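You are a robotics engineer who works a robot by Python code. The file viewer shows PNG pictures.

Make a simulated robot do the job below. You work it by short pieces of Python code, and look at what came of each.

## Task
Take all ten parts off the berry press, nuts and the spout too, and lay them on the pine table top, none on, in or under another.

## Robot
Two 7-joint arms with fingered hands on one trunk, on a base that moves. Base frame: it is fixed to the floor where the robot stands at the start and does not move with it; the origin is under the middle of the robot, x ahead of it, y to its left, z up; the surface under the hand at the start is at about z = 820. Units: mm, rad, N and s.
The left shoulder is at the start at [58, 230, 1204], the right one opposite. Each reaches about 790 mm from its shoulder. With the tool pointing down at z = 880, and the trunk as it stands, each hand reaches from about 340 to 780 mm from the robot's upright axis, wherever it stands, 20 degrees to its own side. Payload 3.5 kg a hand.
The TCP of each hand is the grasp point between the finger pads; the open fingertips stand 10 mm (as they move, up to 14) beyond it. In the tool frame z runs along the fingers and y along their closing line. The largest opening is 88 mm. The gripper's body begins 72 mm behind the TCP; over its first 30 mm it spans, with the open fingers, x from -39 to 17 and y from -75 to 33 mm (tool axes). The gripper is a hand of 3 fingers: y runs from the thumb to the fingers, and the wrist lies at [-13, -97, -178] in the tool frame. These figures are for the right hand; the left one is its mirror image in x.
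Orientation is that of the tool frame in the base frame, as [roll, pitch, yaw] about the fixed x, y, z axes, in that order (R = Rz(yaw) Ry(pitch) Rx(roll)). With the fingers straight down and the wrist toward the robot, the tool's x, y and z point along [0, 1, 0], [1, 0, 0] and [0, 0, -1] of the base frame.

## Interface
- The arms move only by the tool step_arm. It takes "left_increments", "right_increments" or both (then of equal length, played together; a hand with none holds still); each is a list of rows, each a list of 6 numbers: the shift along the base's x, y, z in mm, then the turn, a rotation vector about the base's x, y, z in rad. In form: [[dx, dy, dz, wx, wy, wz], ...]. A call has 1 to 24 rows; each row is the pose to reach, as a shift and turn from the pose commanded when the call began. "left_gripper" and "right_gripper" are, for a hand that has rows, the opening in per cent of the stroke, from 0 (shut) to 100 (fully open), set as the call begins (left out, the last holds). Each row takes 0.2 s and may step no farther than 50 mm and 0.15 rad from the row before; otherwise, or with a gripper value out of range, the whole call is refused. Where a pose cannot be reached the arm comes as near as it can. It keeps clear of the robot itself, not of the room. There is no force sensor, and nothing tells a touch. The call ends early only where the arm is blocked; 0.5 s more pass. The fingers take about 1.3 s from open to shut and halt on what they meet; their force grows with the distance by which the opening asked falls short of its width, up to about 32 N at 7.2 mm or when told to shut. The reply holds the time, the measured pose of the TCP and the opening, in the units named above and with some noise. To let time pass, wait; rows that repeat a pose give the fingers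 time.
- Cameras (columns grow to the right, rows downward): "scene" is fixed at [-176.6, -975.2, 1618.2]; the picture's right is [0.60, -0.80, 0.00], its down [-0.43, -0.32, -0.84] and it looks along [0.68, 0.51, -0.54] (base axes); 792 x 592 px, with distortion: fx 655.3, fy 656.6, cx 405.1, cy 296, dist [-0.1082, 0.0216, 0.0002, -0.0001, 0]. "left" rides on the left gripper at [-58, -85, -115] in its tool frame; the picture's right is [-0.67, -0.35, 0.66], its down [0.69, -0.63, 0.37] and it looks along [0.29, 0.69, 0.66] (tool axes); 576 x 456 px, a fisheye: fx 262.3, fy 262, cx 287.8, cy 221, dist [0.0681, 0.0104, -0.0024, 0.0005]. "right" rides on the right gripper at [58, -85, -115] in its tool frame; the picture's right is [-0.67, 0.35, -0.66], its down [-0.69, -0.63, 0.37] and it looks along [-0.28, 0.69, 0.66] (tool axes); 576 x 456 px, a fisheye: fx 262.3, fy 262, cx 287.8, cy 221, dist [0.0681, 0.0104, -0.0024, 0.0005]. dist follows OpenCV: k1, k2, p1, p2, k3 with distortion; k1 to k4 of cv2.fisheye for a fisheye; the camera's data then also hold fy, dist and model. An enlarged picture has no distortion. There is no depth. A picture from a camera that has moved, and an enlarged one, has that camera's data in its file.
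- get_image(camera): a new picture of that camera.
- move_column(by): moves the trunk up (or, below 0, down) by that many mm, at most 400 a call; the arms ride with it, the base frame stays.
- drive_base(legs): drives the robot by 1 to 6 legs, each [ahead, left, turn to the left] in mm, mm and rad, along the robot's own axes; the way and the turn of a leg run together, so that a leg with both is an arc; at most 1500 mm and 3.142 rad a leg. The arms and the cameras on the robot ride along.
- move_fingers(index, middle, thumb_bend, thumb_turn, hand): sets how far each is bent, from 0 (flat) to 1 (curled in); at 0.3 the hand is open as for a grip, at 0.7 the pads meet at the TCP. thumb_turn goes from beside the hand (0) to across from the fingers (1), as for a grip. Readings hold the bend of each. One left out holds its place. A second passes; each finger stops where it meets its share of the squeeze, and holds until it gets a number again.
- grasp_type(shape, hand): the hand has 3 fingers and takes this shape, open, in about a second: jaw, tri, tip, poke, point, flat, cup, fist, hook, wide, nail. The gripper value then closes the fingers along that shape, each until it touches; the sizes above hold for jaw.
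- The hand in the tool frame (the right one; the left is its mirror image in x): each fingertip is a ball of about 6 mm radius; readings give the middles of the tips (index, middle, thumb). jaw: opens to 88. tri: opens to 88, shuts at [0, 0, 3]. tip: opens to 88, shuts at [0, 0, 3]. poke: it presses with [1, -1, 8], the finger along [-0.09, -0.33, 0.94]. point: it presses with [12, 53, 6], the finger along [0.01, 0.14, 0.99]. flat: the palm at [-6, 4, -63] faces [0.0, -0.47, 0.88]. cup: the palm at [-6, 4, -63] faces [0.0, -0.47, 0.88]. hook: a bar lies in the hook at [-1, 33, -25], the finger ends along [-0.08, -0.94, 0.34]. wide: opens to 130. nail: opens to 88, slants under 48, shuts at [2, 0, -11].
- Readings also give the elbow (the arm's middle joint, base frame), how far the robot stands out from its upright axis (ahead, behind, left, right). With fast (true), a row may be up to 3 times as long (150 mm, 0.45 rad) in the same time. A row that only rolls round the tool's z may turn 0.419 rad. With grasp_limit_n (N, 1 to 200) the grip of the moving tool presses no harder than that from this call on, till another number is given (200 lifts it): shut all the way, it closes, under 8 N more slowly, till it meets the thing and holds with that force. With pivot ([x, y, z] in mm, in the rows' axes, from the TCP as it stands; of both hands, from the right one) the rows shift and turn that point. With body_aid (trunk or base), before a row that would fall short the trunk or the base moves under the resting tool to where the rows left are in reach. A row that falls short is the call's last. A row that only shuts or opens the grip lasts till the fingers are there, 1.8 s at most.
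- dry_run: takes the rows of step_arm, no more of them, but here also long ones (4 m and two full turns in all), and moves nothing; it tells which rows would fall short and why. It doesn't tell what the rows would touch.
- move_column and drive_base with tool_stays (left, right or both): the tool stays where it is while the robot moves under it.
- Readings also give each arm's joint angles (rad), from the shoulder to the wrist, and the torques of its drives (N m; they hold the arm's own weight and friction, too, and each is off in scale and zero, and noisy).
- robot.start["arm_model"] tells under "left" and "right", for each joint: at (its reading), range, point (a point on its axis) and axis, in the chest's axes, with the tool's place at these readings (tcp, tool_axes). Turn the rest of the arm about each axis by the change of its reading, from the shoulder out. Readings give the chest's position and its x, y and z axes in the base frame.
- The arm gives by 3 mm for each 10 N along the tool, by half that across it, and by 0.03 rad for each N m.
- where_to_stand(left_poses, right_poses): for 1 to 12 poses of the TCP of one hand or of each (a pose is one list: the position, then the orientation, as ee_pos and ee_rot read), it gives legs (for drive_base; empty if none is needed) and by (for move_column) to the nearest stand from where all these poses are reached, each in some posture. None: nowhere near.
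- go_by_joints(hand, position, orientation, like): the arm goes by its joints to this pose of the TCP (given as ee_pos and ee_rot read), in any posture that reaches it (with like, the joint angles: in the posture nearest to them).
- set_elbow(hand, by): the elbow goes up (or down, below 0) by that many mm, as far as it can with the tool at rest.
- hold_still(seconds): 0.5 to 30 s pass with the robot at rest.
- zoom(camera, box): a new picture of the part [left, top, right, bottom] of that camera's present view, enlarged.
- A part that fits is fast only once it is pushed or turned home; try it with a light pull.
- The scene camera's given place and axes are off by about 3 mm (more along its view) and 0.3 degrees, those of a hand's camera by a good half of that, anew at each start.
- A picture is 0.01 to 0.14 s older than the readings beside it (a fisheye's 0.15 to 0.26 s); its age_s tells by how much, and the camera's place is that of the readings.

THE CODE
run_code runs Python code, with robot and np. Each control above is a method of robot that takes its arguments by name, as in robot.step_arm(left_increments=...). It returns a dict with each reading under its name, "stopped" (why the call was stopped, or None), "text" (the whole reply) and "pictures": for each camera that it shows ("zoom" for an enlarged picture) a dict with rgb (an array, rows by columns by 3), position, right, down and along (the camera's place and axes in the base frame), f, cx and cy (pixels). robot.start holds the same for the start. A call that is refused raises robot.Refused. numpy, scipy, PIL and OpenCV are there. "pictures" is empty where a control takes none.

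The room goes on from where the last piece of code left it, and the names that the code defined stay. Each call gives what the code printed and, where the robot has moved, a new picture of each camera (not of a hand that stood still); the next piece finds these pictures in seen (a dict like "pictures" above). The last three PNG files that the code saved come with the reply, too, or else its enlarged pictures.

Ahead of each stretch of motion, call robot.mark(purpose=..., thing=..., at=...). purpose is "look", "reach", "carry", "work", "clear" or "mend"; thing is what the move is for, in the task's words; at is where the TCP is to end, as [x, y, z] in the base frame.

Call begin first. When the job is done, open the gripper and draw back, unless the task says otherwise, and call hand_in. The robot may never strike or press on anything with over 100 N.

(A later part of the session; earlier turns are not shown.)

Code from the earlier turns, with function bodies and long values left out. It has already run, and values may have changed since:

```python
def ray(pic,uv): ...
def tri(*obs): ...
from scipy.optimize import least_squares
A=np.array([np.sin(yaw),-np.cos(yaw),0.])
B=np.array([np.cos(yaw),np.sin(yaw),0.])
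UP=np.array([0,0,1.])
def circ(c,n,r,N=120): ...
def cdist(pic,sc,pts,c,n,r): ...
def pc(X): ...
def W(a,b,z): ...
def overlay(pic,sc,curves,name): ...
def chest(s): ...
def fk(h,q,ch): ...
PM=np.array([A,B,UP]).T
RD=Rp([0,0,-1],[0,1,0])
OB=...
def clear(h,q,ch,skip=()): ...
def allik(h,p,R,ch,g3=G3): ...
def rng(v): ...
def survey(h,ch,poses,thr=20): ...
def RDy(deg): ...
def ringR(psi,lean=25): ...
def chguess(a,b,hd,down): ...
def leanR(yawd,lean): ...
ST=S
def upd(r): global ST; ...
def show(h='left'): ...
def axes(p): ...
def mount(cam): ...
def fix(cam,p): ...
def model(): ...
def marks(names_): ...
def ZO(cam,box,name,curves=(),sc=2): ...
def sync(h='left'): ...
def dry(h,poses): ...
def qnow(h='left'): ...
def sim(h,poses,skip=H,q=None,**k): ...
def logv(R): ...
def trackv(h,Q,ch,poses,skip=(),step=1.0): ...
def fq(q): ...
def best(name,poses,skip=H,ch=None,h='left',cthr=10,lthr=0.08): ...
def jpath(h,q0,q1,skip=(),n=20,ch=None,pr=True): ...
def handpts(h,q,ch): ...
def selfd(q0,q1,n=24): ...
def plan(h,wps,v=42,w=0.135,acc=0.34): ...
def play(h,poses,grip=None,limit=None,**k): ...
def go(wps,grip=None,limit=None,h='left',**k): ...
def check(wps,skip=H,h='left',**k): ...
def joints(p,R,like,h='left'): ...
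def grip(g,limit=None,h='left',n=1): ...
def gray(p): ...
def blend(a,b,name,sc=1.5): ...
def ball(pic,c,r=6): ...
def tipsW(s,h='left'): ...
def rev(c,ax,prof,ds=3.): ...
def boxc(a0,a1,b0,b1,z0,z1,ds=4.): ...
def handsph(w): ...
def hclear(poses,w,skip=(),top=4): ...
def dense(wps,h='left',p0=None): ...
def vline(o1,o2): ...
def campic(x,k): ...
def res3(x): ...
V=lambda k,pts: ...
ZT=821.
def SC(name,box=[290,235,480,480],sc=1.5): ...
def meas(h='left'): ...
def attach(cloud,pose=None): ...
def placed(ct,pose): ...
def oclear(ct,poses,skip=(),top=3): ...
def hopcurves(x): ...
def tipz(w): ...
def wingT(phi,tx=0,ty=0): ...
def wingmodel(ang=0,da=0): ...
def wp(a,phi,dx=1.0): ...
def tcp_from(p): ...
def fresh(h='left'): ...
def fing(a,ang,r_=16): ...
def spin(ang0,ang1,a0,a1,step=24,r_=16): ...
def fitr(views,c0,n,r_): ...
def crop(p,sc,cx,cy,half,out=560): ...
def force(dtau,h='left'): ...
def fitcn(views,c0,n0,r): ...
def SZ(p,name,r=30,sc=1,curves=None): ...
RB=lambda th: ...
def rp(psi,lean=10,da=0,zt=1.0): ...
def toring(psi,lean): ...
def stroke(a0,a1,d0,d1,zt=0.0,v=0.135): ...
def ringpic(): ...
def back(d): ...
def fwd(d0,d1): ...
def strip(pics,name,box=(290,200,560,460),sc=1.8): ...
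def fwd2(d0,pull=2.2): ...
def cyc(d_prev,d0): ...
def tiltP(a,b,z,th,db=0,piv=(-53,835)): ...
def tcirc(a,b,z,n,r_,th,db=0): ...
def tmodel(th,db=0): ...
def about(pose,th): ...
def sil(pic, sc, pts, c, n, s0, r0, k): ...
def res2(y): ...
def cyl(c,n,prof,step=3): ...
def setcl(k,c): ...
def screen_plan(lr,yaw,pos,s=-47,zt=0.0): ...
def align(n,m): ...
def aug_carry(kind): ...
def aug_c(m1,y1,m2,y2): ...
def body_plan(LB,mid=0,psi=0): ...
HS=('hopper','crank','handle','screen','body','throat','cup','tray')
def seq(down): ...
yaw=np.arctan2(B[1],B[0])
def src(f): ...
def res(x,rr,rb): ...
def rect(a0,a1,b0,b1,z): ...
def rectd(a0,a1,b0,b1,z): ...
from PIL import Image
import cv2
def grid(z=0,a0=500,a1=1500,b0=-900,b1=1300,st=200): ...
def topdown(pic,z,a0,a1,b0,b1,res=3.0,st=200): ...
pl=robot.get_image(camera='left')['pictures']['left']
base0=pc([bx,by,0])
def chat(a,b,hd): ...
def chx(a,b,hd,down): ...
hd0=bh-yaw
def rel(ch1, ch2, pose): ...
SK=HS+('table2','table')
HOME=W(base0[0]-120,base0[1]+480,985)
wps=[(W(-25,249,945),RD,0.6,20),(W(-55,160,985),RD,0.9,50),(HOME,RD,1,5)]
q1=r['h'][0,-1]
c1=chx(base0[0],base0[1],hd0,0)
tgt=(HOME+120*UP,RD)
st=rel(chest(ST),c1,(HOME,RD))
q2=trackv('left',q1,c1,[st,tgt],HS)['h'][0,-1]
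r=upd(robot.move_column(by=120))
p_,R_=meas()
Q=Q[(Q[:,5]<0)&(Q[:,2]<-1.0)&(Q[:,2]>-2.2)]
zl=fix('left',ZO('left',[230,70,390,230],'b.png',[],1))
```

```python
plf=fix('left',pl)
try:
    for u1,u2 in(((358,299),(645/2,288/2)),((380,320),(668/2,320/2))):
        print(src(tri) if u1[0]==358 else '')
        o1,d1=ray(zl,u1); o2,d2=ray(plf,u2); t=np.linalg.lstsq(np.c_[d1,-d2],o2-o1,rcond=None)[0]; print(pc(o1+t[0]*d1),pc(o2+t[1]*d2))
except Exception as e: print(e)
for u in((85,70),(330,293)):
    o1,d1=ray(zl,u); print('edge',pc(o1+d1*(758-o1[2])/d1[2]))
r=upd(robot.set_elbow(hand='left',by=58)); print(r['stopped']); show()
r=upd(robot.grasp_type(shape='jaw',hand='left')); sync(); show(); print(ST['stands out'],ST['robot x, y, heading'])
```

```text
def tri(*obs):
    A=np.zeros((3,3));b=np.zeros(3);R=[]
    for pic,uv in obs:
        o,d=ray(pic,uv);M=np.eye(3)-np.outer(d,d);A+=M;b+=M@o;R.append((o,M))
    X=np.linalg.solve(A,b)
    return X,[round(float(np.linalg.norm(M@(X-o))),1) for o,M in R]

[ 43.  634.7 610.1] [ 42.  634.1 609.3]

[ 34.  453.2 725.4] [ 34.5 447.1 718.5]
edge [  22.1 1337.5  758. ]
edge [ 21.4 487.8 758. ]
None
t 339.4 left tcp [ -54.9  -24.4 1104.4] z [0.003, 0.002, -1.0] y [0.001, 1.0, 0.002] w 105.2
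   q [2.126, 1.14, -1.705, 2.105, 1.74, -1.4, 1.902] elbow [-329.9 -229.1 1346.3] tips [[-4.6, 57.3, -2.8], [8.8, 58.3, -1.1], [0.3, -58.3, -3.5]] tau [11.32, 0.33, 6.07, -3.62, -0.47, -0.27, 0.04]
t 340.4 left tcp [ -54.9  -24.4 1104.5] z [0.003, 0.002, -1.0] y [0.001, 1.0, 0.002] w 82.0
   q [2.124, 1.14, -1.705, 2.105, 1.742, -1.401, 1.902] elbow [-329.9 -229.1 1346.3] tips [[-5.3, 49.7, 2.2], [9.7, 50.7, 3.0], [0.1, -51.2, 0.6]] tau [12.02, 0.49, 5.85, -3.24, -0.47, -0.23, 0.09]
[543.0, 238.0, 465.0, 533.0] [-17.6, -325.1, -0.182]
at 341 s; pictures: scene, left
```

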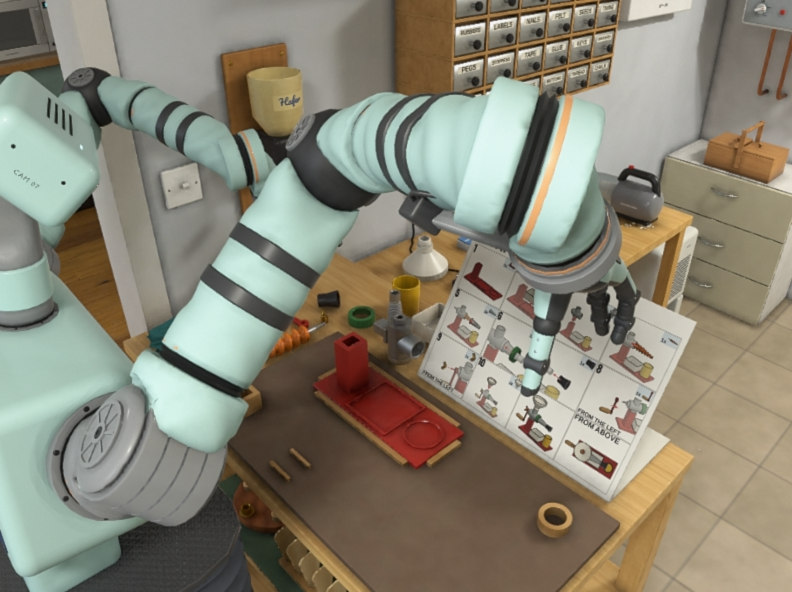

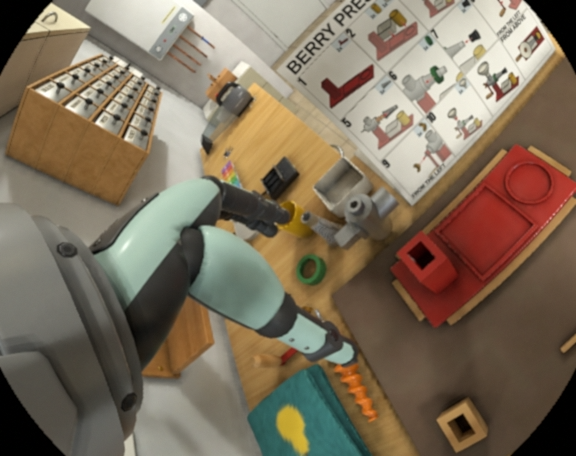

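```python
pr=fix('right',robot.get_image(camera='right')['pictures']['right'])
im=topdown(pr,0,-200,2000,-1100,1700)
def foot(a,b,hd,col):
    c,s=np.cos(hd),np.sin(hd); P=[(a-s*x-c*y,b+c*x-s*y) for x,y in((215,195),(215,-195),(-238,-195),(-238,195))]
    cv2.polylines(im,[np.array([[(x+200)/3,(1700-y)/3] for x,y in P]).astype(np.int32)],True,col,2)
foot(64,-505,0,(255,0,0));foot(880,-530,0,(255,0,0));foot(880,370,0,(255,0,0));foot(550,700,np.pi/2,(255,0,0));foot(320,700,np.pi/2,(0,0,255))
Image.fromarray(im).save('a.png')
```

```text
at 343 s; pictures: a.png
```

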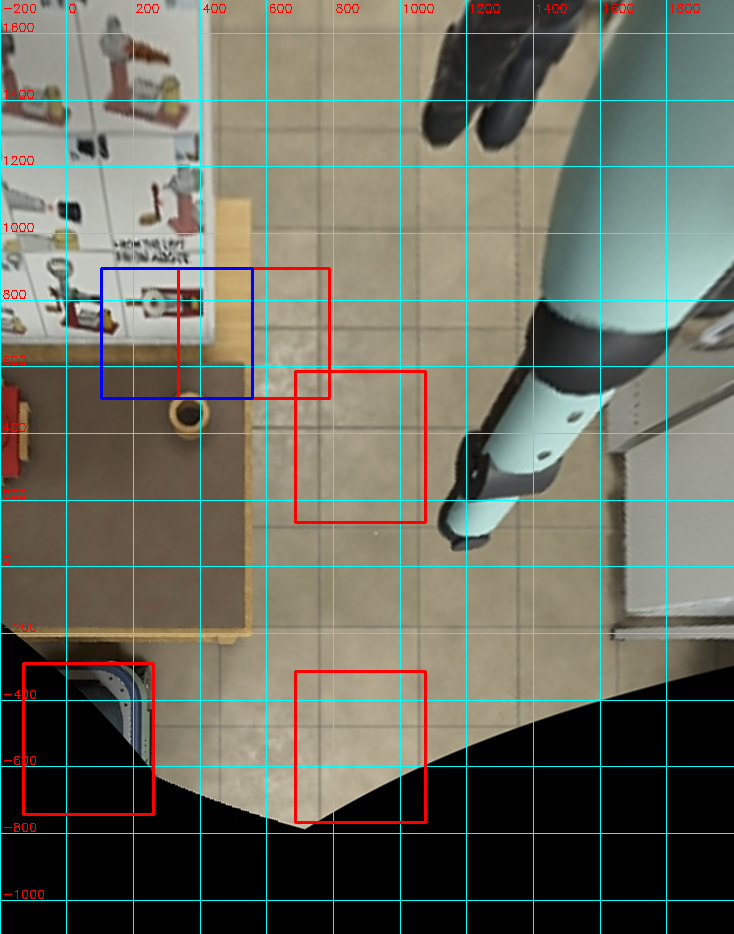

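```python
r=upd(robot.drive_base(legs=[[-20,-745,0],[885,-70,0]])); print(r['stopped']); print(r['text'][:200] if r['stopped'] else '')
sync(); show(); bx,by,bh=ST['robot x, y, heading']; print(pc([bx,by,0]),bh-yaw)
plh=fix('left',robot.get_image(camera='left')['pictures']['left'])
Image.fromarray(topdown(plh,0,-300,1500,-100,1700,res=2.2)).save('a.png')
```

```text
None

t 353.6 left tcp [ 744.2  818.2 1104.5] z [0.001, -0.003, -1.0] y [-0.011, 1.0, -0.003] w 81.9
   q [2.124, 1.138, -1.705, 2.103, 1.744, -1.403, 1.899] elbow [ 472.5  611.2 1345.9] tips [[-5.3, 49.7, 2.2], [8.6, 50.4, 3.3], [0.1, -49.7, 0.6]] tau [12.52, 1.26, 5.88, -3.26, -0.5, -0.34, 0.08]
[867.4 342.6   0. ] 0.0035329251994329347
at 354 s; pictures: scene, right, left, a.png
```

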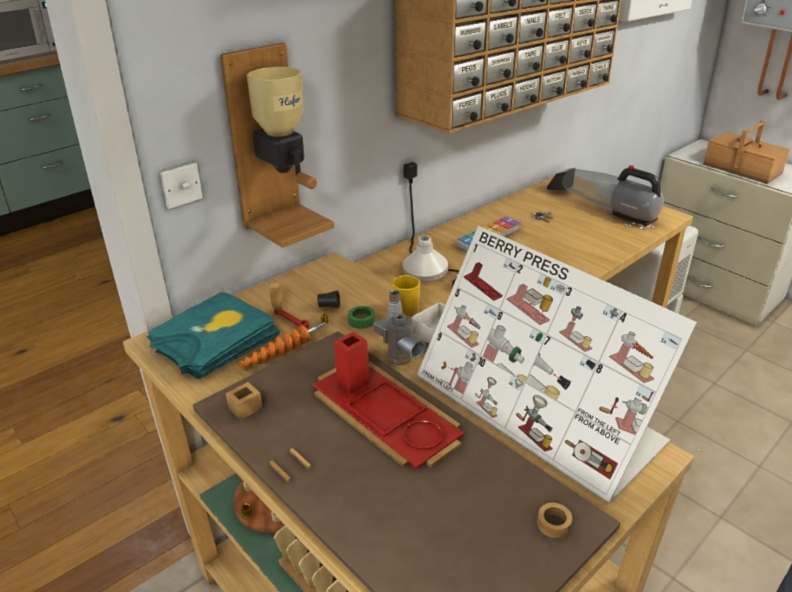

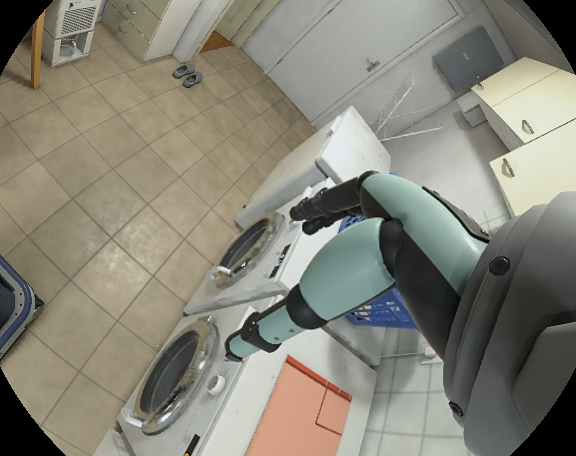

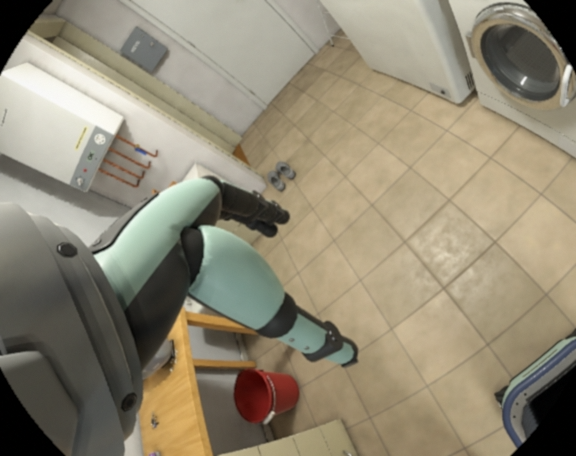

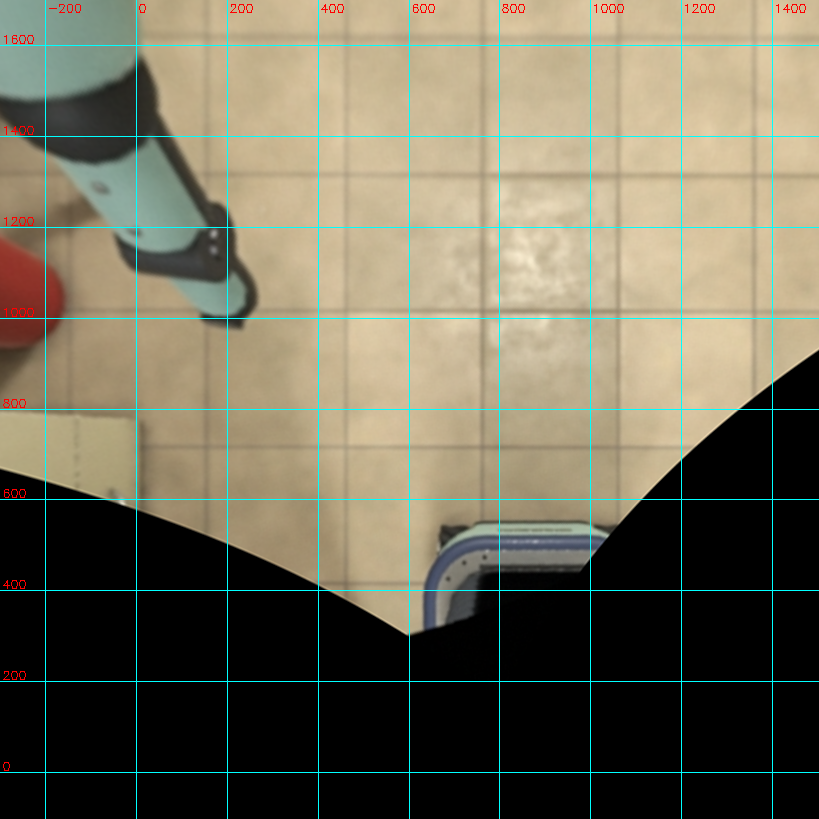

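```python
base1=pc([bx,by,0]); c1=chest(ST)
PRE=W(base1[0]-222,base1[1]+480,985)
wps=[(PRE,RDy(-5),0.8,5)]
r=check(wps,HS); q2=r['h'][0,-1]; print(np.round(pc(fk('left',q2,c1)[2][3])-base1))
OB['cabinet']=(-456,-238,530,1150,1112,1600)
# sweep along the arc and the last leg
best=(1e9,); bestr=(1e9,)
for s in np.linspace(0,1.5,31):
    th_=min(s,1)*np.pi/2; a_=base1[0]-360*(1-np.cos(th_))-max(0,s-1)*2*200; b_=base1[1]+360*np.sin(th_)
    ch2=chx(a_,b_,th_,0); best=min(best,clear('left',q2,ch2,SK)+(round(s,2),)); bestr=min(bestr,clear('right',qnow('right'),ch2,SK)+(round(s,2),))
print(best,bestr,a_,b_)
for a_,b_ in((307,700),(330,700),(350,690),(330,720)):
    ch2=chx(a_,b_,np.pi/2,0); p0_=rel(c1,ch2,(PRE,RDy(-5)))
    nh=np.array([0.113,-0.129,0.985])@PM.T; Rg=align(UP,nh/np.linalg.norm(nh))@RDy(85); Rp=RDy(95)
    poses=[p0_,(W(-290,464,900),Rg),(W(-299,474,839),Rg),(W(-290,450,930),RDy(88)),(W(-250,241,925),Rp),(W(-250,241,891),Rp),(W(-245,245,950),Rp),(W(-150,440,1010),RDy(85))]
    r=trackv('left',q2,ch2,poses,SK); print(a_,b_,'e %.0f l %.2f v %.2f c %.0f'%(r['e'][0],r['l'][0],r['v'][0],r['c'][0]),[clear('left',q,ch2,SK) for q in r['h'][0][[0,2,3,5]]],fq(r['h'][0,2]),fq(r['h'][0,5]))
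```

```text
rows 7 e 0 lim 0.33 vmax 0.05 (184, 'upper', 'sheet7') [1.8 1.4 -1.8 2.2 1.3 -1.1 1.7] | every row is in reach
[-465.  238. 1272.]
(74, 'palm', 'cabinet', np.float64(1.5)) (199, 'upper', 'cabinet', np.float64(1.5)) 307.443937130306 702.5662126901454
307 700 e 0 l 0.24 v 0.11 c 19 [(76, 'palm', 'cabinet'), (19, 'upper', 'sheet7'), (40, 'wrist', 'cabinet'), (46, 'fore', 'sheet7')] [1.4 1.0 -1.7 1.5 0.8 -0.6 1.6] [1.5 1.4 -1.9 1.5 1.4 -0.4 0.9]
330 700 e 0 l 0.33 v 0.11 c 15 [(91, 'palm', 'cabinet'), (15, 'upper', 'sheet7'), (40, 'wrist', 'cabinet'), (38, 'fore', 'sheet7')] [1.4 1.0 -1.7 1.4 0.9 -0.5 1.5] [1.5 1.4 -1.9 1.4 1.6 -0.5 0.8]
350 690 e 0 l 0.41 v 0.10 c 13 [(89, 'fore', 'sheet7'), (13, 'upper', 'sheet7'), (40, 'wrist', 'cabinet'), (31, 'fore', 'sheet7')] [1.4 0.9 -1.7 1.3 1.0 -0.5 1.4] [1.5 1.3 -1.9 1.3 1.6 -0.5 0.7]
330 720 e 0 l 0.35 v 0.11 c 19 [(81, 'palm', 'cabinet'), (19, 'upper', 'sheet7'), (40, 'wrist', 'cabinet'), (32, 'fore', 'sheet7')] [1.4 1.0 -1.7 1.4 0.9 -0.5 1.4] [1.5 1.4 -1.9 1.3 1.7 -0.4 0.6]
at 357 s; pictures: scene
```

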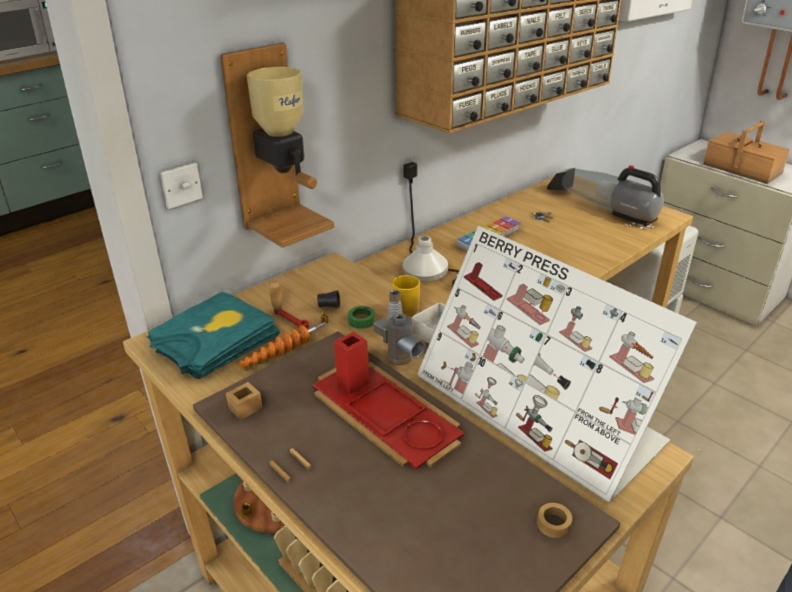

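```python
nh=np.array([0.113,-0.129,0.985])@PM.T; nh/=np.linalg.norm(nh)
def swivel(q,ch,dq3):
    p_,R_=fk('left',q,ch)[:2]; Q=allik('left',p_,R_,ch); Q=Q[(Q[:,5]*q[5]>0)]
    t=q.copy(); t[2]+=dq3; return Q[np.argmin(np.abs(Q[:,2]-t[2])*10+np.linalg.norm(Q-t,axis=1)*0.3)]
for dq3 in(0,-0.2):
  q3_=swivel(q2,c1,dq3) if dq3 else q2
  for a_,b_ in((305,700),(305,750),(320,780)):
    for yg,tl,yp in((85,1,95),(85,0,95),(100,1,100),(100,0.5,100),(110,1,110)):
        ch2=chx(a_,b_,np.pi/2,0); p0_=rel(c1,ch2,(PRE,RDy(-5)))
        n_=UP+(nh-UP)*tl; Rg=align(UP,n_/np.linalg.norm(n_))@RDy(yg); Rp=RDy(yp)
        poses=[p0_,(W(-290,464,900),Rg),(W(-299,474,839),Rg),(W(-285,440,925),RDy(yg)),(W(-250,241,925),Rp),(W(-250,241,891),Rp),(W(-245,245,950),Rp),(W(-150,440,1010),RDy(85))]
        r=trackv('left',q3_,ch2,poses,SK); print(dq3,a_,b_,yg,tl,'e %.0f l %.2f v %.2f c %.0f'%(r['e'][0],r['l'][0],r['v'][0],r['c'][0]),[clear('left',q,ch2,SK) for q in r['h'][0][[2,3,5]]],'q6',np.round(r['h'][0,:,5].max(),2))
```

```text
0 305 700 85 1 e 0 l 0.23 v 0.11 c 20 [(20, 'upper', 'sheet7'), (56, 'wrist', 'cabinet'), (47, 'fore', 'sheet7')] q6 -0.43
0 305 700 85 0 e 0 l 0.23 v 0.09 c 37 [(46, 'upper', 'sheet7'), (56, 'wrist', 'cabinet'), (45, 'fore', 'sheet7')] q6 -0.46
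0 305 700 100 1 e 0 l 0.23 v 0.09 c 30 [(30, 'upper', 'sheet7'), (34, 'wrist', 'cabinet'), (44, 'fore', 'sheet7')] q6 -0.53
0 305 700 100 0.5 e 0 l 0.23 v 0.09 c 33 [(42, 'upper', 'sheet7'), (34, 'wrist', 'cabinet'), (43, 'fore', 'sheet7')] q6 -0.53
0 305 700 110 1 e 0 l 0.23 v 0.08 c 19 [(38, 'upper', 'sheet7'), (19, 'wrist', 'cabinet'), (41, 'fore', 'sheet7')] q6 -0.69
0 305 750 85 1 e 0 l 0.28 v 0.11 c 26 [(26, 'upper', 'sheet7'), (56, 'wrist', 'cabinet'), (38, 'fore', 'sheet7')] q6 -0.38
0 305 750 85 0 e 0 l 0.28 v 0.10 c 33 [(56, 'upper', 'sheet7'), (56, 'wrist', 'cabinet'), (33, 'fore', 'sheet7')] q6 -0.42
0 305 750 100 1 e 0 l 0.28 v 0.12 c 34 [(35, 'upper', 'sheet7'), (34, 'wrist', 'cabinet'), (35, 'fore', 'sheet7')] q6 -0.43
0 305 750 100 0.5 e 0 l 0.28 v 0.12 c 33 [(49, 'upper', 'sheet7'), (34, 'wrist', 'cabinet'), (34, 'fore', 'sheet7')] q6 -0.44
0 305 750 110 1 e 0 l 0.28 v 0.09 c 19 [(44, 'upper', 'sheet7'), (19, 'wrist', 'cabinet'), (36, 'fore', 'sheet7')] q6 -0.57
0 320 780 85 1 e 0 l 0.38 v 0.12 c 24 [(42, 'upper', 'sheet7'), (56, 'wrist', 'cabinet'), (24, 'fore', 'sheet7')] q6 -0.34
0 320 780 85 0 e 0 l 0.38 v 0.10 c 19 [(61, 'wrist', 'cabinet'), (56, 'wrist', 'cabinet'), (19, 'fore', 'sheet7')] q6 -0.49
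0 320 780 100 1 e 0 l 0.38 v 0.12 c 24 [(47, 'upper', 'sheet7'), (34, 'wrist', 'cabinet'), (24, 'fore', 'sheet7')] q6 -0.46
0 320 780 100 0.5 e 0 l 0.38 v 0.12 c 23 [(60, 'upper', 'sheet7'), (34, 'wrist', 'cabinet'), (23, 'fore', 'sheet7')] q6 -0.47
0 320 780 110 1 e 0 l 0.38 v 0.11 c 19 [(55, 'upper', 'sheet7'), (19, 'wrist', 'cabinet'), (28, 'fore', 'sheet7')] q6 -0.52
-0.2 305 700 85 1 e 0 l 0.24 v 0.12 c 41 [(40, 'upper', 'sheet7'), (56, 'wrist', 'cabinet'), (50, 'palm', 'shelf')] q6 -0.28
-0.2 305 700 85 0 e 0 l 0.24 v 0.09 c 37 [(61, 'wrist', 'cabinet'), (56, 'wrist', 'cabinet'), (50, 'palm', 'shelf')] q6 -0.35
-0.2 305 700 100 1 e 0 l 0.24 v 0.10 c 34 [(51, 'upper', 'sheet7'), (34, 'wrist', 'cabinet'), (51, 'palm', 'shelf')] q6 -0.43
-0.2 305 700 100 0.5 e 0 l 0.24 v 0.10 c 33 [(62, 'wrist', 'cabinet'), (34, 'wrist', 'cabinet'), (51, 'palm', 'shelf')] q6 -0.43
-0.2 305 700 110 1 e 0 l 0.24 v 0.08 c 19 [(61, 'upper', 'sheet7'), (19, 'wrist', 'cabinet'), (52, 'fore', 'sheet7')] q6 -0.6
-0.2 305 750 85 1 e 0 l 0.19 v 0.14 c 45 [(45, 'upper', 'sheet7'), (56, 'wrist', 'cabinet'), (49, 'fore', 'sheet7')] q6 -0.28
-0.2 305 750 85 0 e 0 l 0.29 v 0.11 c 35 [(61, 'wrist', 'cabinet'), (56, 'wrist', 'cabinet'), (44, 'fore', 'sheet7')] q6 -0.33
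-0.2 305 750 100 1 e 0 l 0.29 v 0.14 c 34 [(58, 'upper', 'sheet7'), (34, 'wrist', 'cabinet'), (48, 'fore', 'sheet7')] q6 -0.33
-0.2 305 750 100 0.5 e 0 l 0.28 v 0.14 c 33 [(62, 'wrist', 'cabinet'), (34, 'wrist', 'cabinet'), (47, 'fore', 'sheet7')] q6 -0.34
-0.2 305 750 110 1 e 0 l 0.28 v 0.10 c 19 [(66, 'wrist', 'cabinet'), (19, 'wrist', 'cabinet'), (49, 'fore', 'sheet7')] q6 -0.47
-0.2 320 780 85 1 e 0 l 0.15 v 0.20 c 32 [(58, 'upper', 'sheet7'), (56, 'wrist', 'cabinet'), (32, 'fore', 'sheet7')] q6 -0.27
-0.2 320 780 85 0 e 0 l 0.38 v 0.11 c 26 [(61, 'wrist', 'cabinet'), (56, 'wrist', 'cabinet'), (26, 'fore', 'sheet7')] q6 -0.4
-0.2 320 780 100 1 e 0 l 0.38 v 0.13 c 33 [(67, 'upper', 'sheet7'), (34, 'wrist', 'cabinet'), (33, 'fore', 'sheet7')] q6 -0.39
-0.2 320 780 100 0.5 e 0 l 0.38 v 0.13 c 32 [(62, 'wrist', 'cabinet'), (34, 'wrist', 'cabinet'), (32, 'fore', 'sheet7')] q6 -0.4
-0.2 320 780 110 1 e 0 l 0.38 v 0.12 c 19 [(66, 'wrist', 'cabinet'), (19, 'wrist', 'cabinet'), (40, 'fore', 'sheet7')] q6 -0.43
at 357 s; pictures: none, as the robot has not moved
```

```python
PRE=W(base1[0]-240,base1[1]+475,980)
ok=go([(PRE,RDy(0),0.8,5)],grip=78); show()
r=upd(robot.drive_base(legs=[[590,0,float(np.pi/2-0.0035)],[180,0,0]])); print(r['stopped']); print(r['text'][:200] if r['stopped'] else '')
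sync(); show(); bx,by,bh=ST['robot x, y, heading']; print(pc([bx,by,0]),bh-yaw-np.pi/2)
```

```text
rows 8 off [-1.1  1.9 -0.6] [-3.0, -2.0, -1.0] mrad
t 360.6 left tcp [626.4 819.4 979.4] z [0.002, -0.003, -1.0] y [0.001, 1.0, -0.003] w 66.7
   q [1.744, 1.407, -1.78, 2.196, 1.246, -1.122, 1.745] elbow [ 394.6  571.2 1271.1] tips [[-4.0, 39.7, 2.1], [8.7, 41.7, 2.6], [-1.4, -41.1, 1.7]] tau [11.33, 1.23, 6.01, -1.72, -0.47, -0.26, 0.08]
None

t 366.6 left tcp [-168.7  469.4  979.3] z [0.003, 0.002, -1.0] y [-1.0, -0.007, -0.003] w 66.7
   q [1.745, 1.407, -1.78, 2.197, 1.244, -1.126, 1.749] elbow [  83.   236.2 1270.9] tips [[-4.0, 39.7, 2.1], [8.7, 41.7, 2.6], [-1.4, -41.1, 1.7]] tau [11.26, 1.54, 5.93, -1.67, -0.54, -0.26, 0.08]
[309.8 710.8   0. ] 0.007736598404536332
at 367 s; pictures: scene, right, left
```

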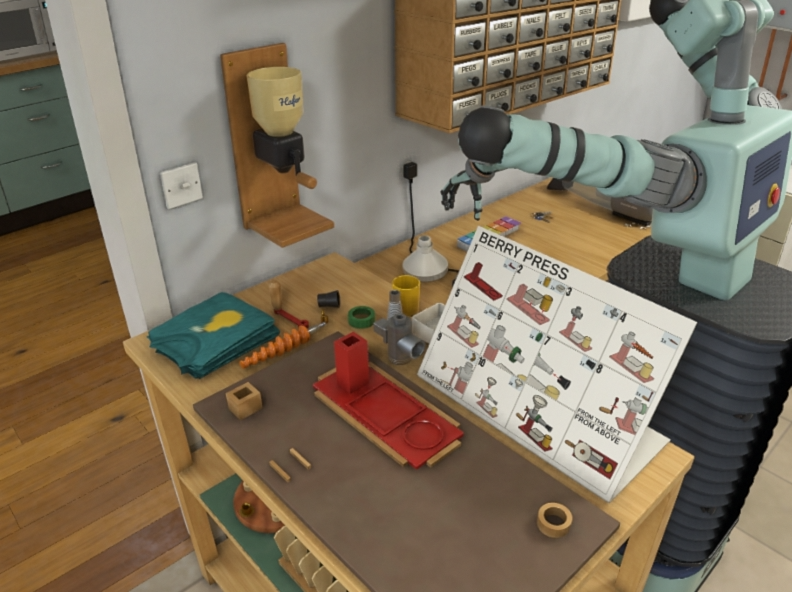

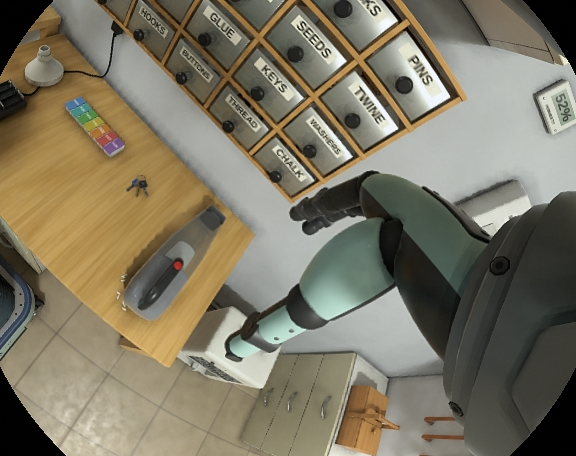

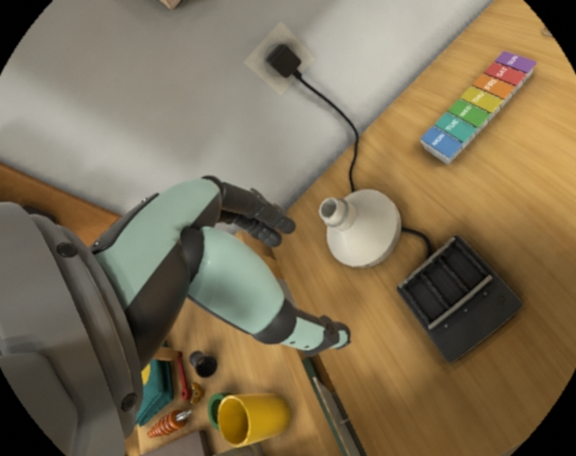

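```python
def hopc(top,n):
    return [circ(top,n,15.5),circ(top-16*n,n,20),circ(top-32*n,n,20),circ(top-91*n,n,58)]
top0=W(-296.5,471,860)
zl=fix('left',ZO('left',[305,170,415,280],'a.png',hopc(top0,nh),1.5))
zs=SZ(W(-300,476,815),'b.png',r=28,sc=1,curves=hopc(top0,nh))
zc=fix('left',ZO('left',[170,326,300,456],'c.png',[circ(W(-138,260,ZT+70),UP,29.5),circ(W(-138,260,ZT),UP,29.5),circ(W(-250,241,ZT),UP,58)],1.5))
```

```text
at 367 s; pictures: a.png, b.png, c.png
```

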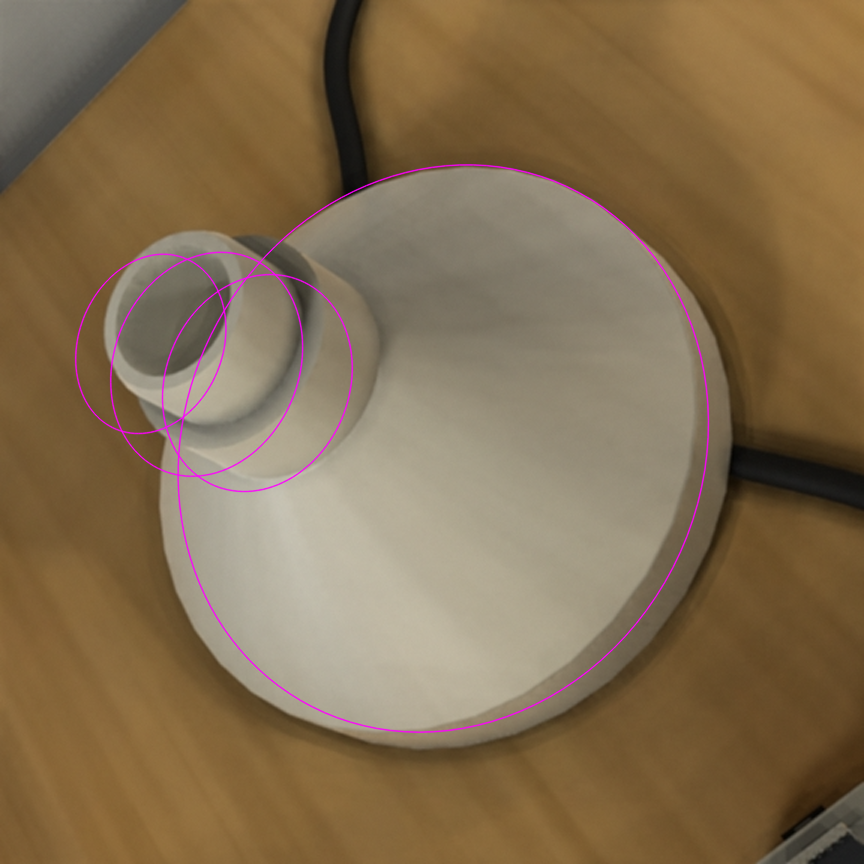

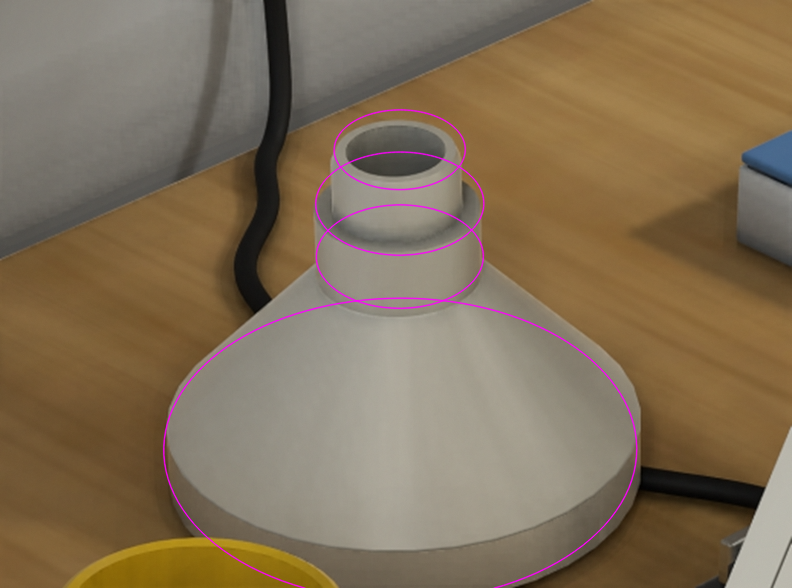

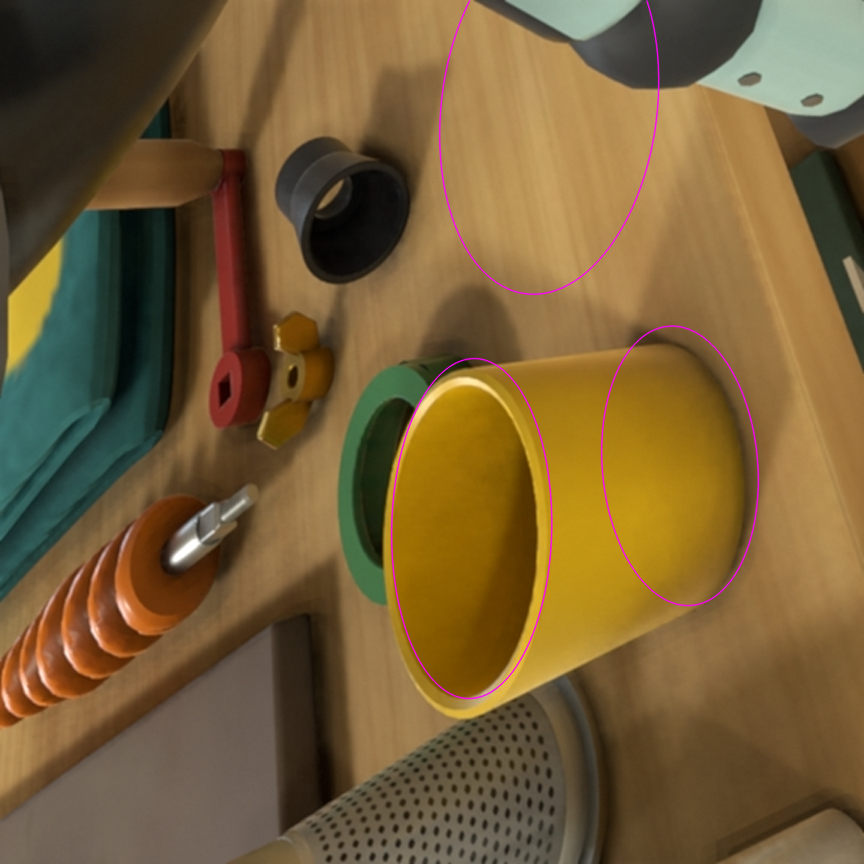

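```python
L_bore=[(116,325),(128,285),(160,255),(195,245),(222,260),(231,290),(222,330),(195,362),(160,376),(130,365)]
L_ct=[(245,236),(285,243),(315,272),(322,310),(312,360),(285,410),(245,442),(205,450),(165,435),(140,402)]
L_cb=[(365,305),(380,345),(372,395),(345,440),(305,472),(265,480)]
L_ce=[(160,500),(175,590),(230,675),(330,730),(400,733),(500,705),(590,640),(660,540),(692,440),(693,340),(660,265),(590,200),(470,166),(380,182)]
L_rb=[(430,748),(520,733),(610,680),(680,600),(722,500),(731,420),(718,330)]
S_bore=[(346,150),(395,125),(445,150),(395,177)]
S_ct=[(314,212),(340,240),(397,253),(455,240),(480,210)]
S_cb=[(316,275),(345,305),(397,316),(450,305),(480,272)]
S_ce=[(168,420),(200,485),(290,535),(400,550),(520,532),(610,480),(640,415)]
def res(x):
    t=W(*x[:3]); n=UP+x[3]*A+x[4]*B; n/=np.linalg.norm(n); rb,h1,rc,h2,h3,rr,h4=x[5:]
    return np.r_[cdist(zl,1.5,L_bore,t,n,rb),cdist(zl,1.5,L_ct,t-h1*n,n,rc),cdist(zl,1.5,L_cb,t-h2*n,n,rc),cdist(zl,1.5,L_ce,t-h3*n,n,rr),cdist(zl,1.5,L_rb,t-h4*n,n,rr),
                 cdist(zs,1,S_bore,t,n,rb),cdist(zs,1,S_ct,t-h1*n,n,rc),cdist(zs,1,S_cb,t-h2*n,n,rc),cdist(zs,1,S_ce,t-h3*n,n,rr)]
s=least_squares(res,[-300,476,858,0.05,-0.05,12,16,20,32,78,58,91]); xh=s.x; print([round(float(v),3) for v in xh],np.abs(s.fun).max(),s.fun.std())
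topH=W(*xh[:3]); nH=UP+xh[3]*A+xh[4]*B; nH/=np.linalg.norm(nH); print(np.degrees(np.arccos(nH@UP)),pc(topH-xh[11]*nH))
def hopc(t,n): return [circ(t,n,xh[5]),circ(t-xh[6]*n,n,xh[7]),circ(t-xh[8]*n,n,xh[7]),circ(t-xh[9]*n,n,xh[10]),circ(t-xh[11]*n,n,xh[10])]
overlay(zl,1.5,hopc(topH,nH),'a.png'); overlay(zs,1,hopc(topH,nH),'b.png')
```

```text
[-302.824, 476.507, 854.747, 0.006, -0.07, 12.035, 15.725, 20.094, 33.624, 74.689, 58.284, 91.084] 1.5092776014353428 0.45052691895398206
4.022732936871609 [-303.4  482.9  763.9]
at 367 s; pictures: a.png, b.png
```

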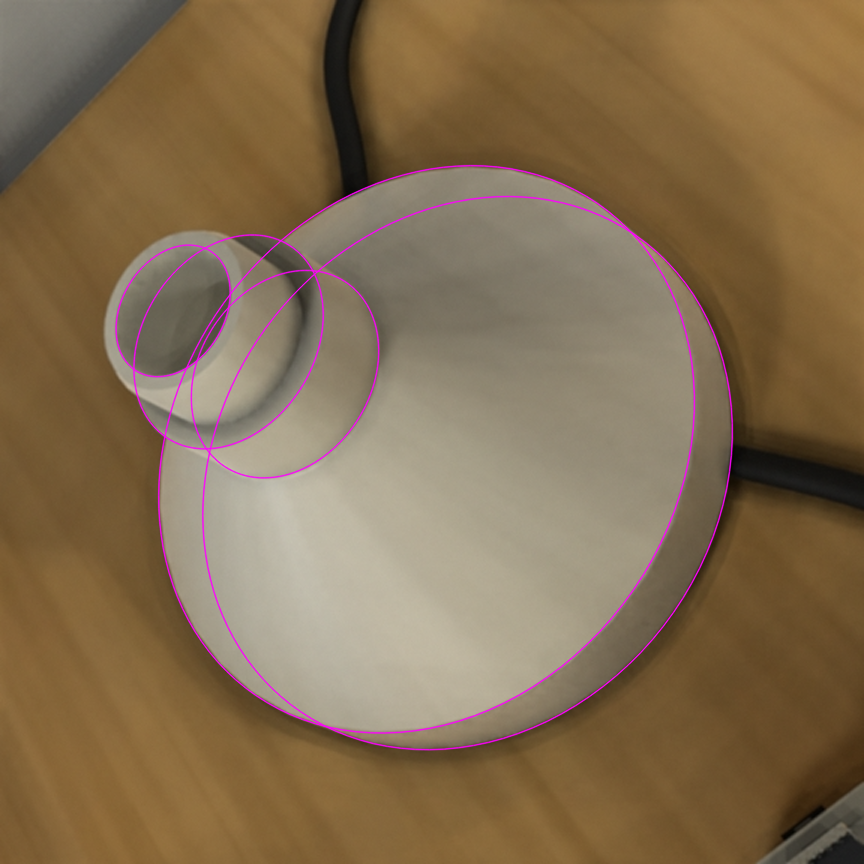

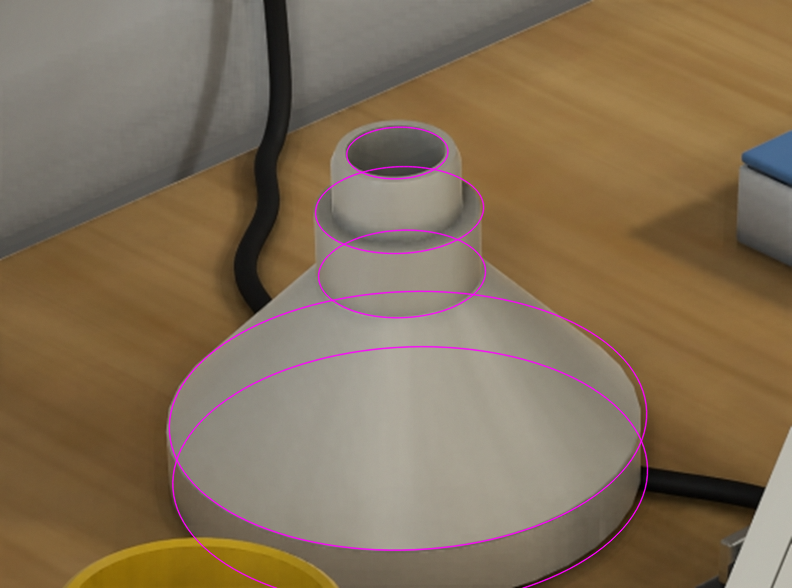

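```python
hop_local=[]
for h_,r_ in[(0,15.5),(8,15.5),(15.7,20),(25,20),(33.6,20)]+[(33.6+41*t,20+38.3*t) for t in np.linspace(0.15,1,7)]+[(83,58.3),(91,58.3)]:
    hop_local.append(circ(topH-h_*nH,nH,r_,48))
hopW=np.concatenate(hop_local); setcl('hopper',np.array([pc(x) for x in hopW]))
Rg=align(UP,nH)@RDy(92); Gh=topH-23.5*nH-Rg@np.array([1.5,0,0])
wps=[(Gh+62*nH+20*A,Rg,0.8,30),(Gh+30*nH,Rg,0.5,10),(Gh,Rg,0.35,3)]
r=check(wps,SK); print([clear('left',q,chest(ST),SK) for q in r['h'][0][::2]])
ps=plan('left',wps); print(hclear(ps,66,top=4)); qg=r['h'][0,-1]
Rp=RDy(95)
poses=[(Gh,Rg),(W(-298,465,915),RDy(92)),(W(-250,241,918),Rp),(W(-250,241,888),Rp),(W(-245,245,950),Rp),(W(-150,440,1010),RDy(90))]
r2=trackv('left',qg,chest(ST),poses,SK); print('e %.0f l %.2f v %.2f c %.0f'%(r2['e'][0],r2['l'][0],r2['v'][0],r2['c'][0]),[clear('left',q,chest(ST),SK) for q in r2['h'][0]],[fq(q) for q in r2['h'][0]])
```

```text
rows 10 e 0 lim 0.35 vmax 0.07 (38, 'wrist', 'cabinet') [1.4 0.9 -1.8 1.4 1.1 -0.7 1.5] | every row is in reach
[(90, 'palm', 'cabinet'), (83, 'flange', 'cabinet'), (55, 'wrist', 'cabinet'), (38, 'wrist', 'cabinet'), (50, 'wrist', 'cabinet'), (43, 'upper', 'sheet7')]
[((12, 'thumb', 9), 'hopper'), ((103, 'index', 9), 'wall'), ((150, 'flange', 9), 'table'), ((154, 'wrist', 9), 'cup')]
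e 0 l 0.26 v 0.10 c 19 [(43, 'upper', 'sheet7'), (19, 'wrist', 'cabinet'), (51, 'fore', 'sheet7'), (37, 'fore', 'sheet7'), (64, 'palm', 'mill'), (103, 'fore', 'sheet7')] ['[1.4 0.9 -1.8 1.4 1.1 -0.7 1.5]', '[1.6 1.0 -1.8 1.6 1.3 -0.9 1.5]', '[1.5 1.5 -1.9 1.5 1.6 -0.5 0.7]', '[1.5 1.4 -1.9 1.4 1.5 -0.4 0.8]', '[1.6 1.5 -1.8 1.5 1.6 -0.6 0.7]', '[1.8 1.6 -1.8 2.3 1.3 -1.1 1.6]']
at 367 s; pictures: scene
```

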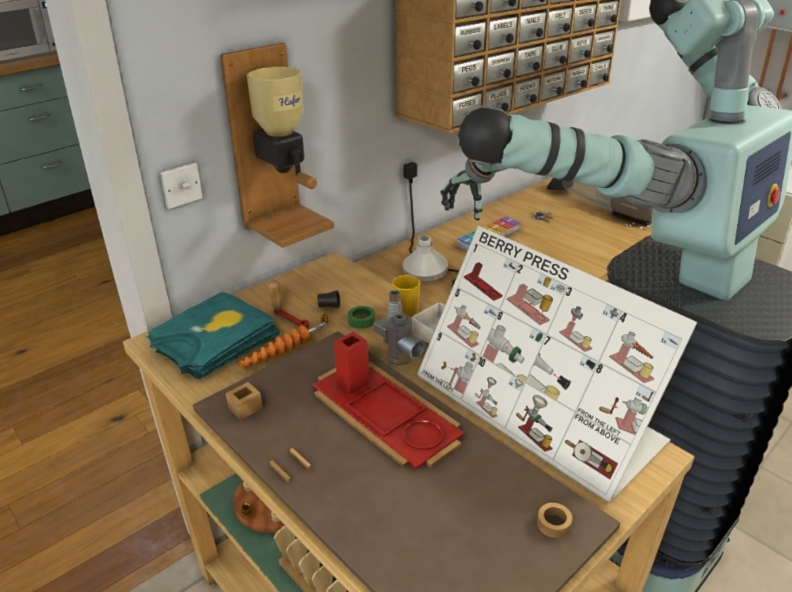

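```python
robot.mark(purpose='mend',thing='hopper',at=[float(x) for x in Gh])
ok=play('left',ps); show()
p,R=fresh(); print(pc(p),pc(Gh))
zl2=fix('left',ZO('left',[220,170,400,350],'a.png',hopc(topH,nH),1.5))
zs2=SZ(W(-300,476,835),'b.png',r=32,sc=1,curves=hopc(topH,nH)[:3])
```

```text
rows 10 off [ 1.5 -1.   0.9] [-2.0, -3.0, -2.0] mrad
t 369.0 left tcp [-301.5  478.6  832.3] z [-0.003, 0.068, -0.998] y [-0.999, -0.033, 0.001] w 66.7
   q [1.422, 0.93, -1.747, 1.414, 1.075, -0.705, 1.529] elbow [  -4.   309.7 1160.8] tips [[-4.0, 39.7, 2.1], [8.7, 41.7, 2.6], [-1.4, -41.1, 1.7]] tau [14.82, 3.9, 6.03, -1.85, -0.43, -0.14, 0.07]
[-303.   478.2  835.2] [-303.   479.6  831.4]
at 369 s; pictures: scene, left, a.png, b.png
```

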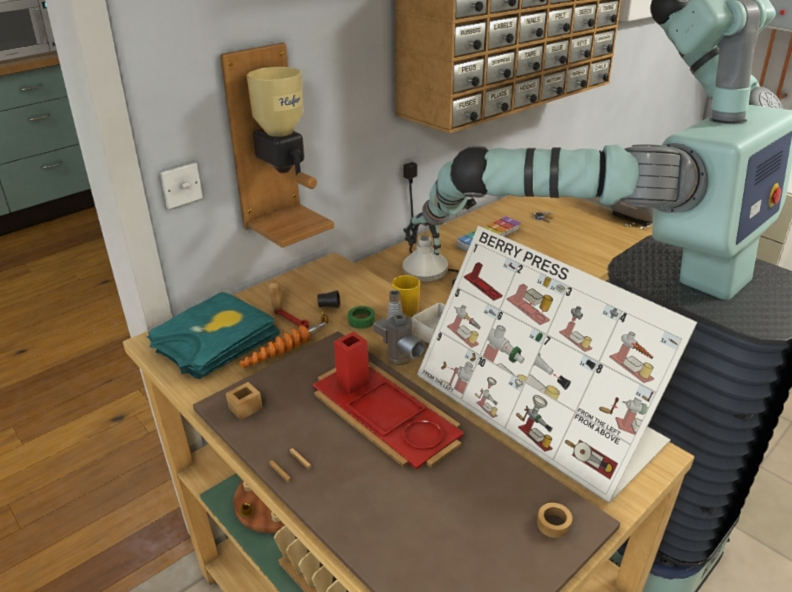

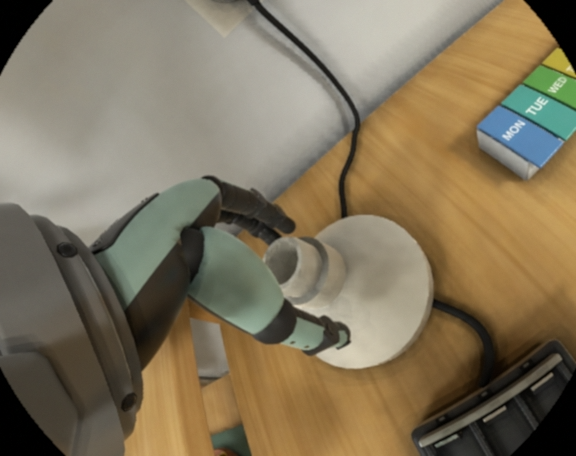

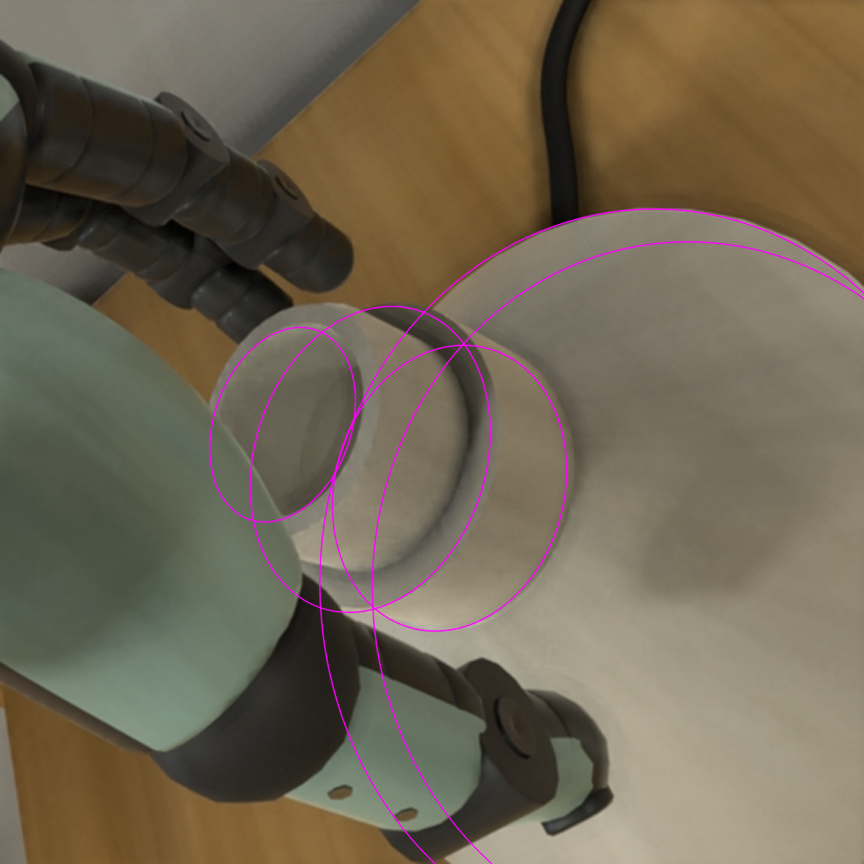

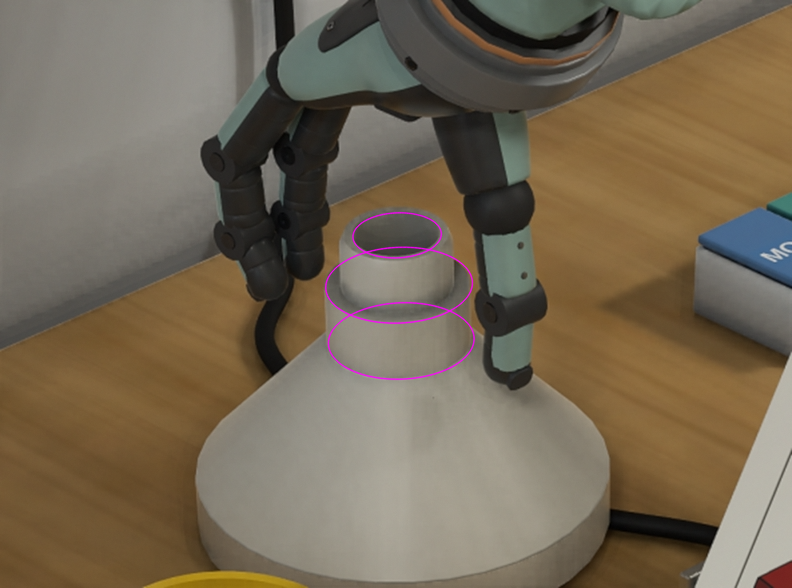

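```python
Gh2=Gh+(Gh-p)*np.array([1,1,1])*1.0
ok=play('left',[(Gh2,Rg)],grip=62)
ok=grip(0,limit=18); show()
p,R=fresh(); print(pc(p),pc(Gh),R.T@(topH-p))
zl2=fix('left',ZO('left',[220,170,400,350],'a.png',hopc(topH,nH),1.5))
zs2=SZ(W(-300,476,835),'b.png',r=32,sc=1,curves=hopc(topH,nH)[:3])
```

```text
rows 1 off [ 0.5 -0.3  1.9] [-2.0, -3.0, -2.0] mrad
rows 1 off [ 0.5 -0.4  2.1] [-2.0, -1.0, -2.0] mrad
   width 34.5 tips [[-5.0, 22.7, 3.0], [9.1, 22.3, 2.7], [0.0, -24.7, 2.0]]
t 370.9 left tcp [-302.5  480.7  829.8] z [-0.005, 0.068, -0.998] y [-0.999, -0.033, 0.003] w 34.5
   q [1.415, 0.923, -1.745, 1.403, 1.068, -0.702, 1.531] elbow [  -6.3  316.9 1158.4] tips [[-5.0, 22.7, 3.0], [9.1, 22.3, 2.7], [0.0, -24.7, 2.0]] tau [14.87, 4.03, 5.73, -1.81, -0.45, -0.08, 0.1]
[-304.   477.7  830.1] [-303.   479.6  831.4] [ -0.5  -1.1 -24.7]
at 371 s; pictures: scene, left, a.png, b.png
```

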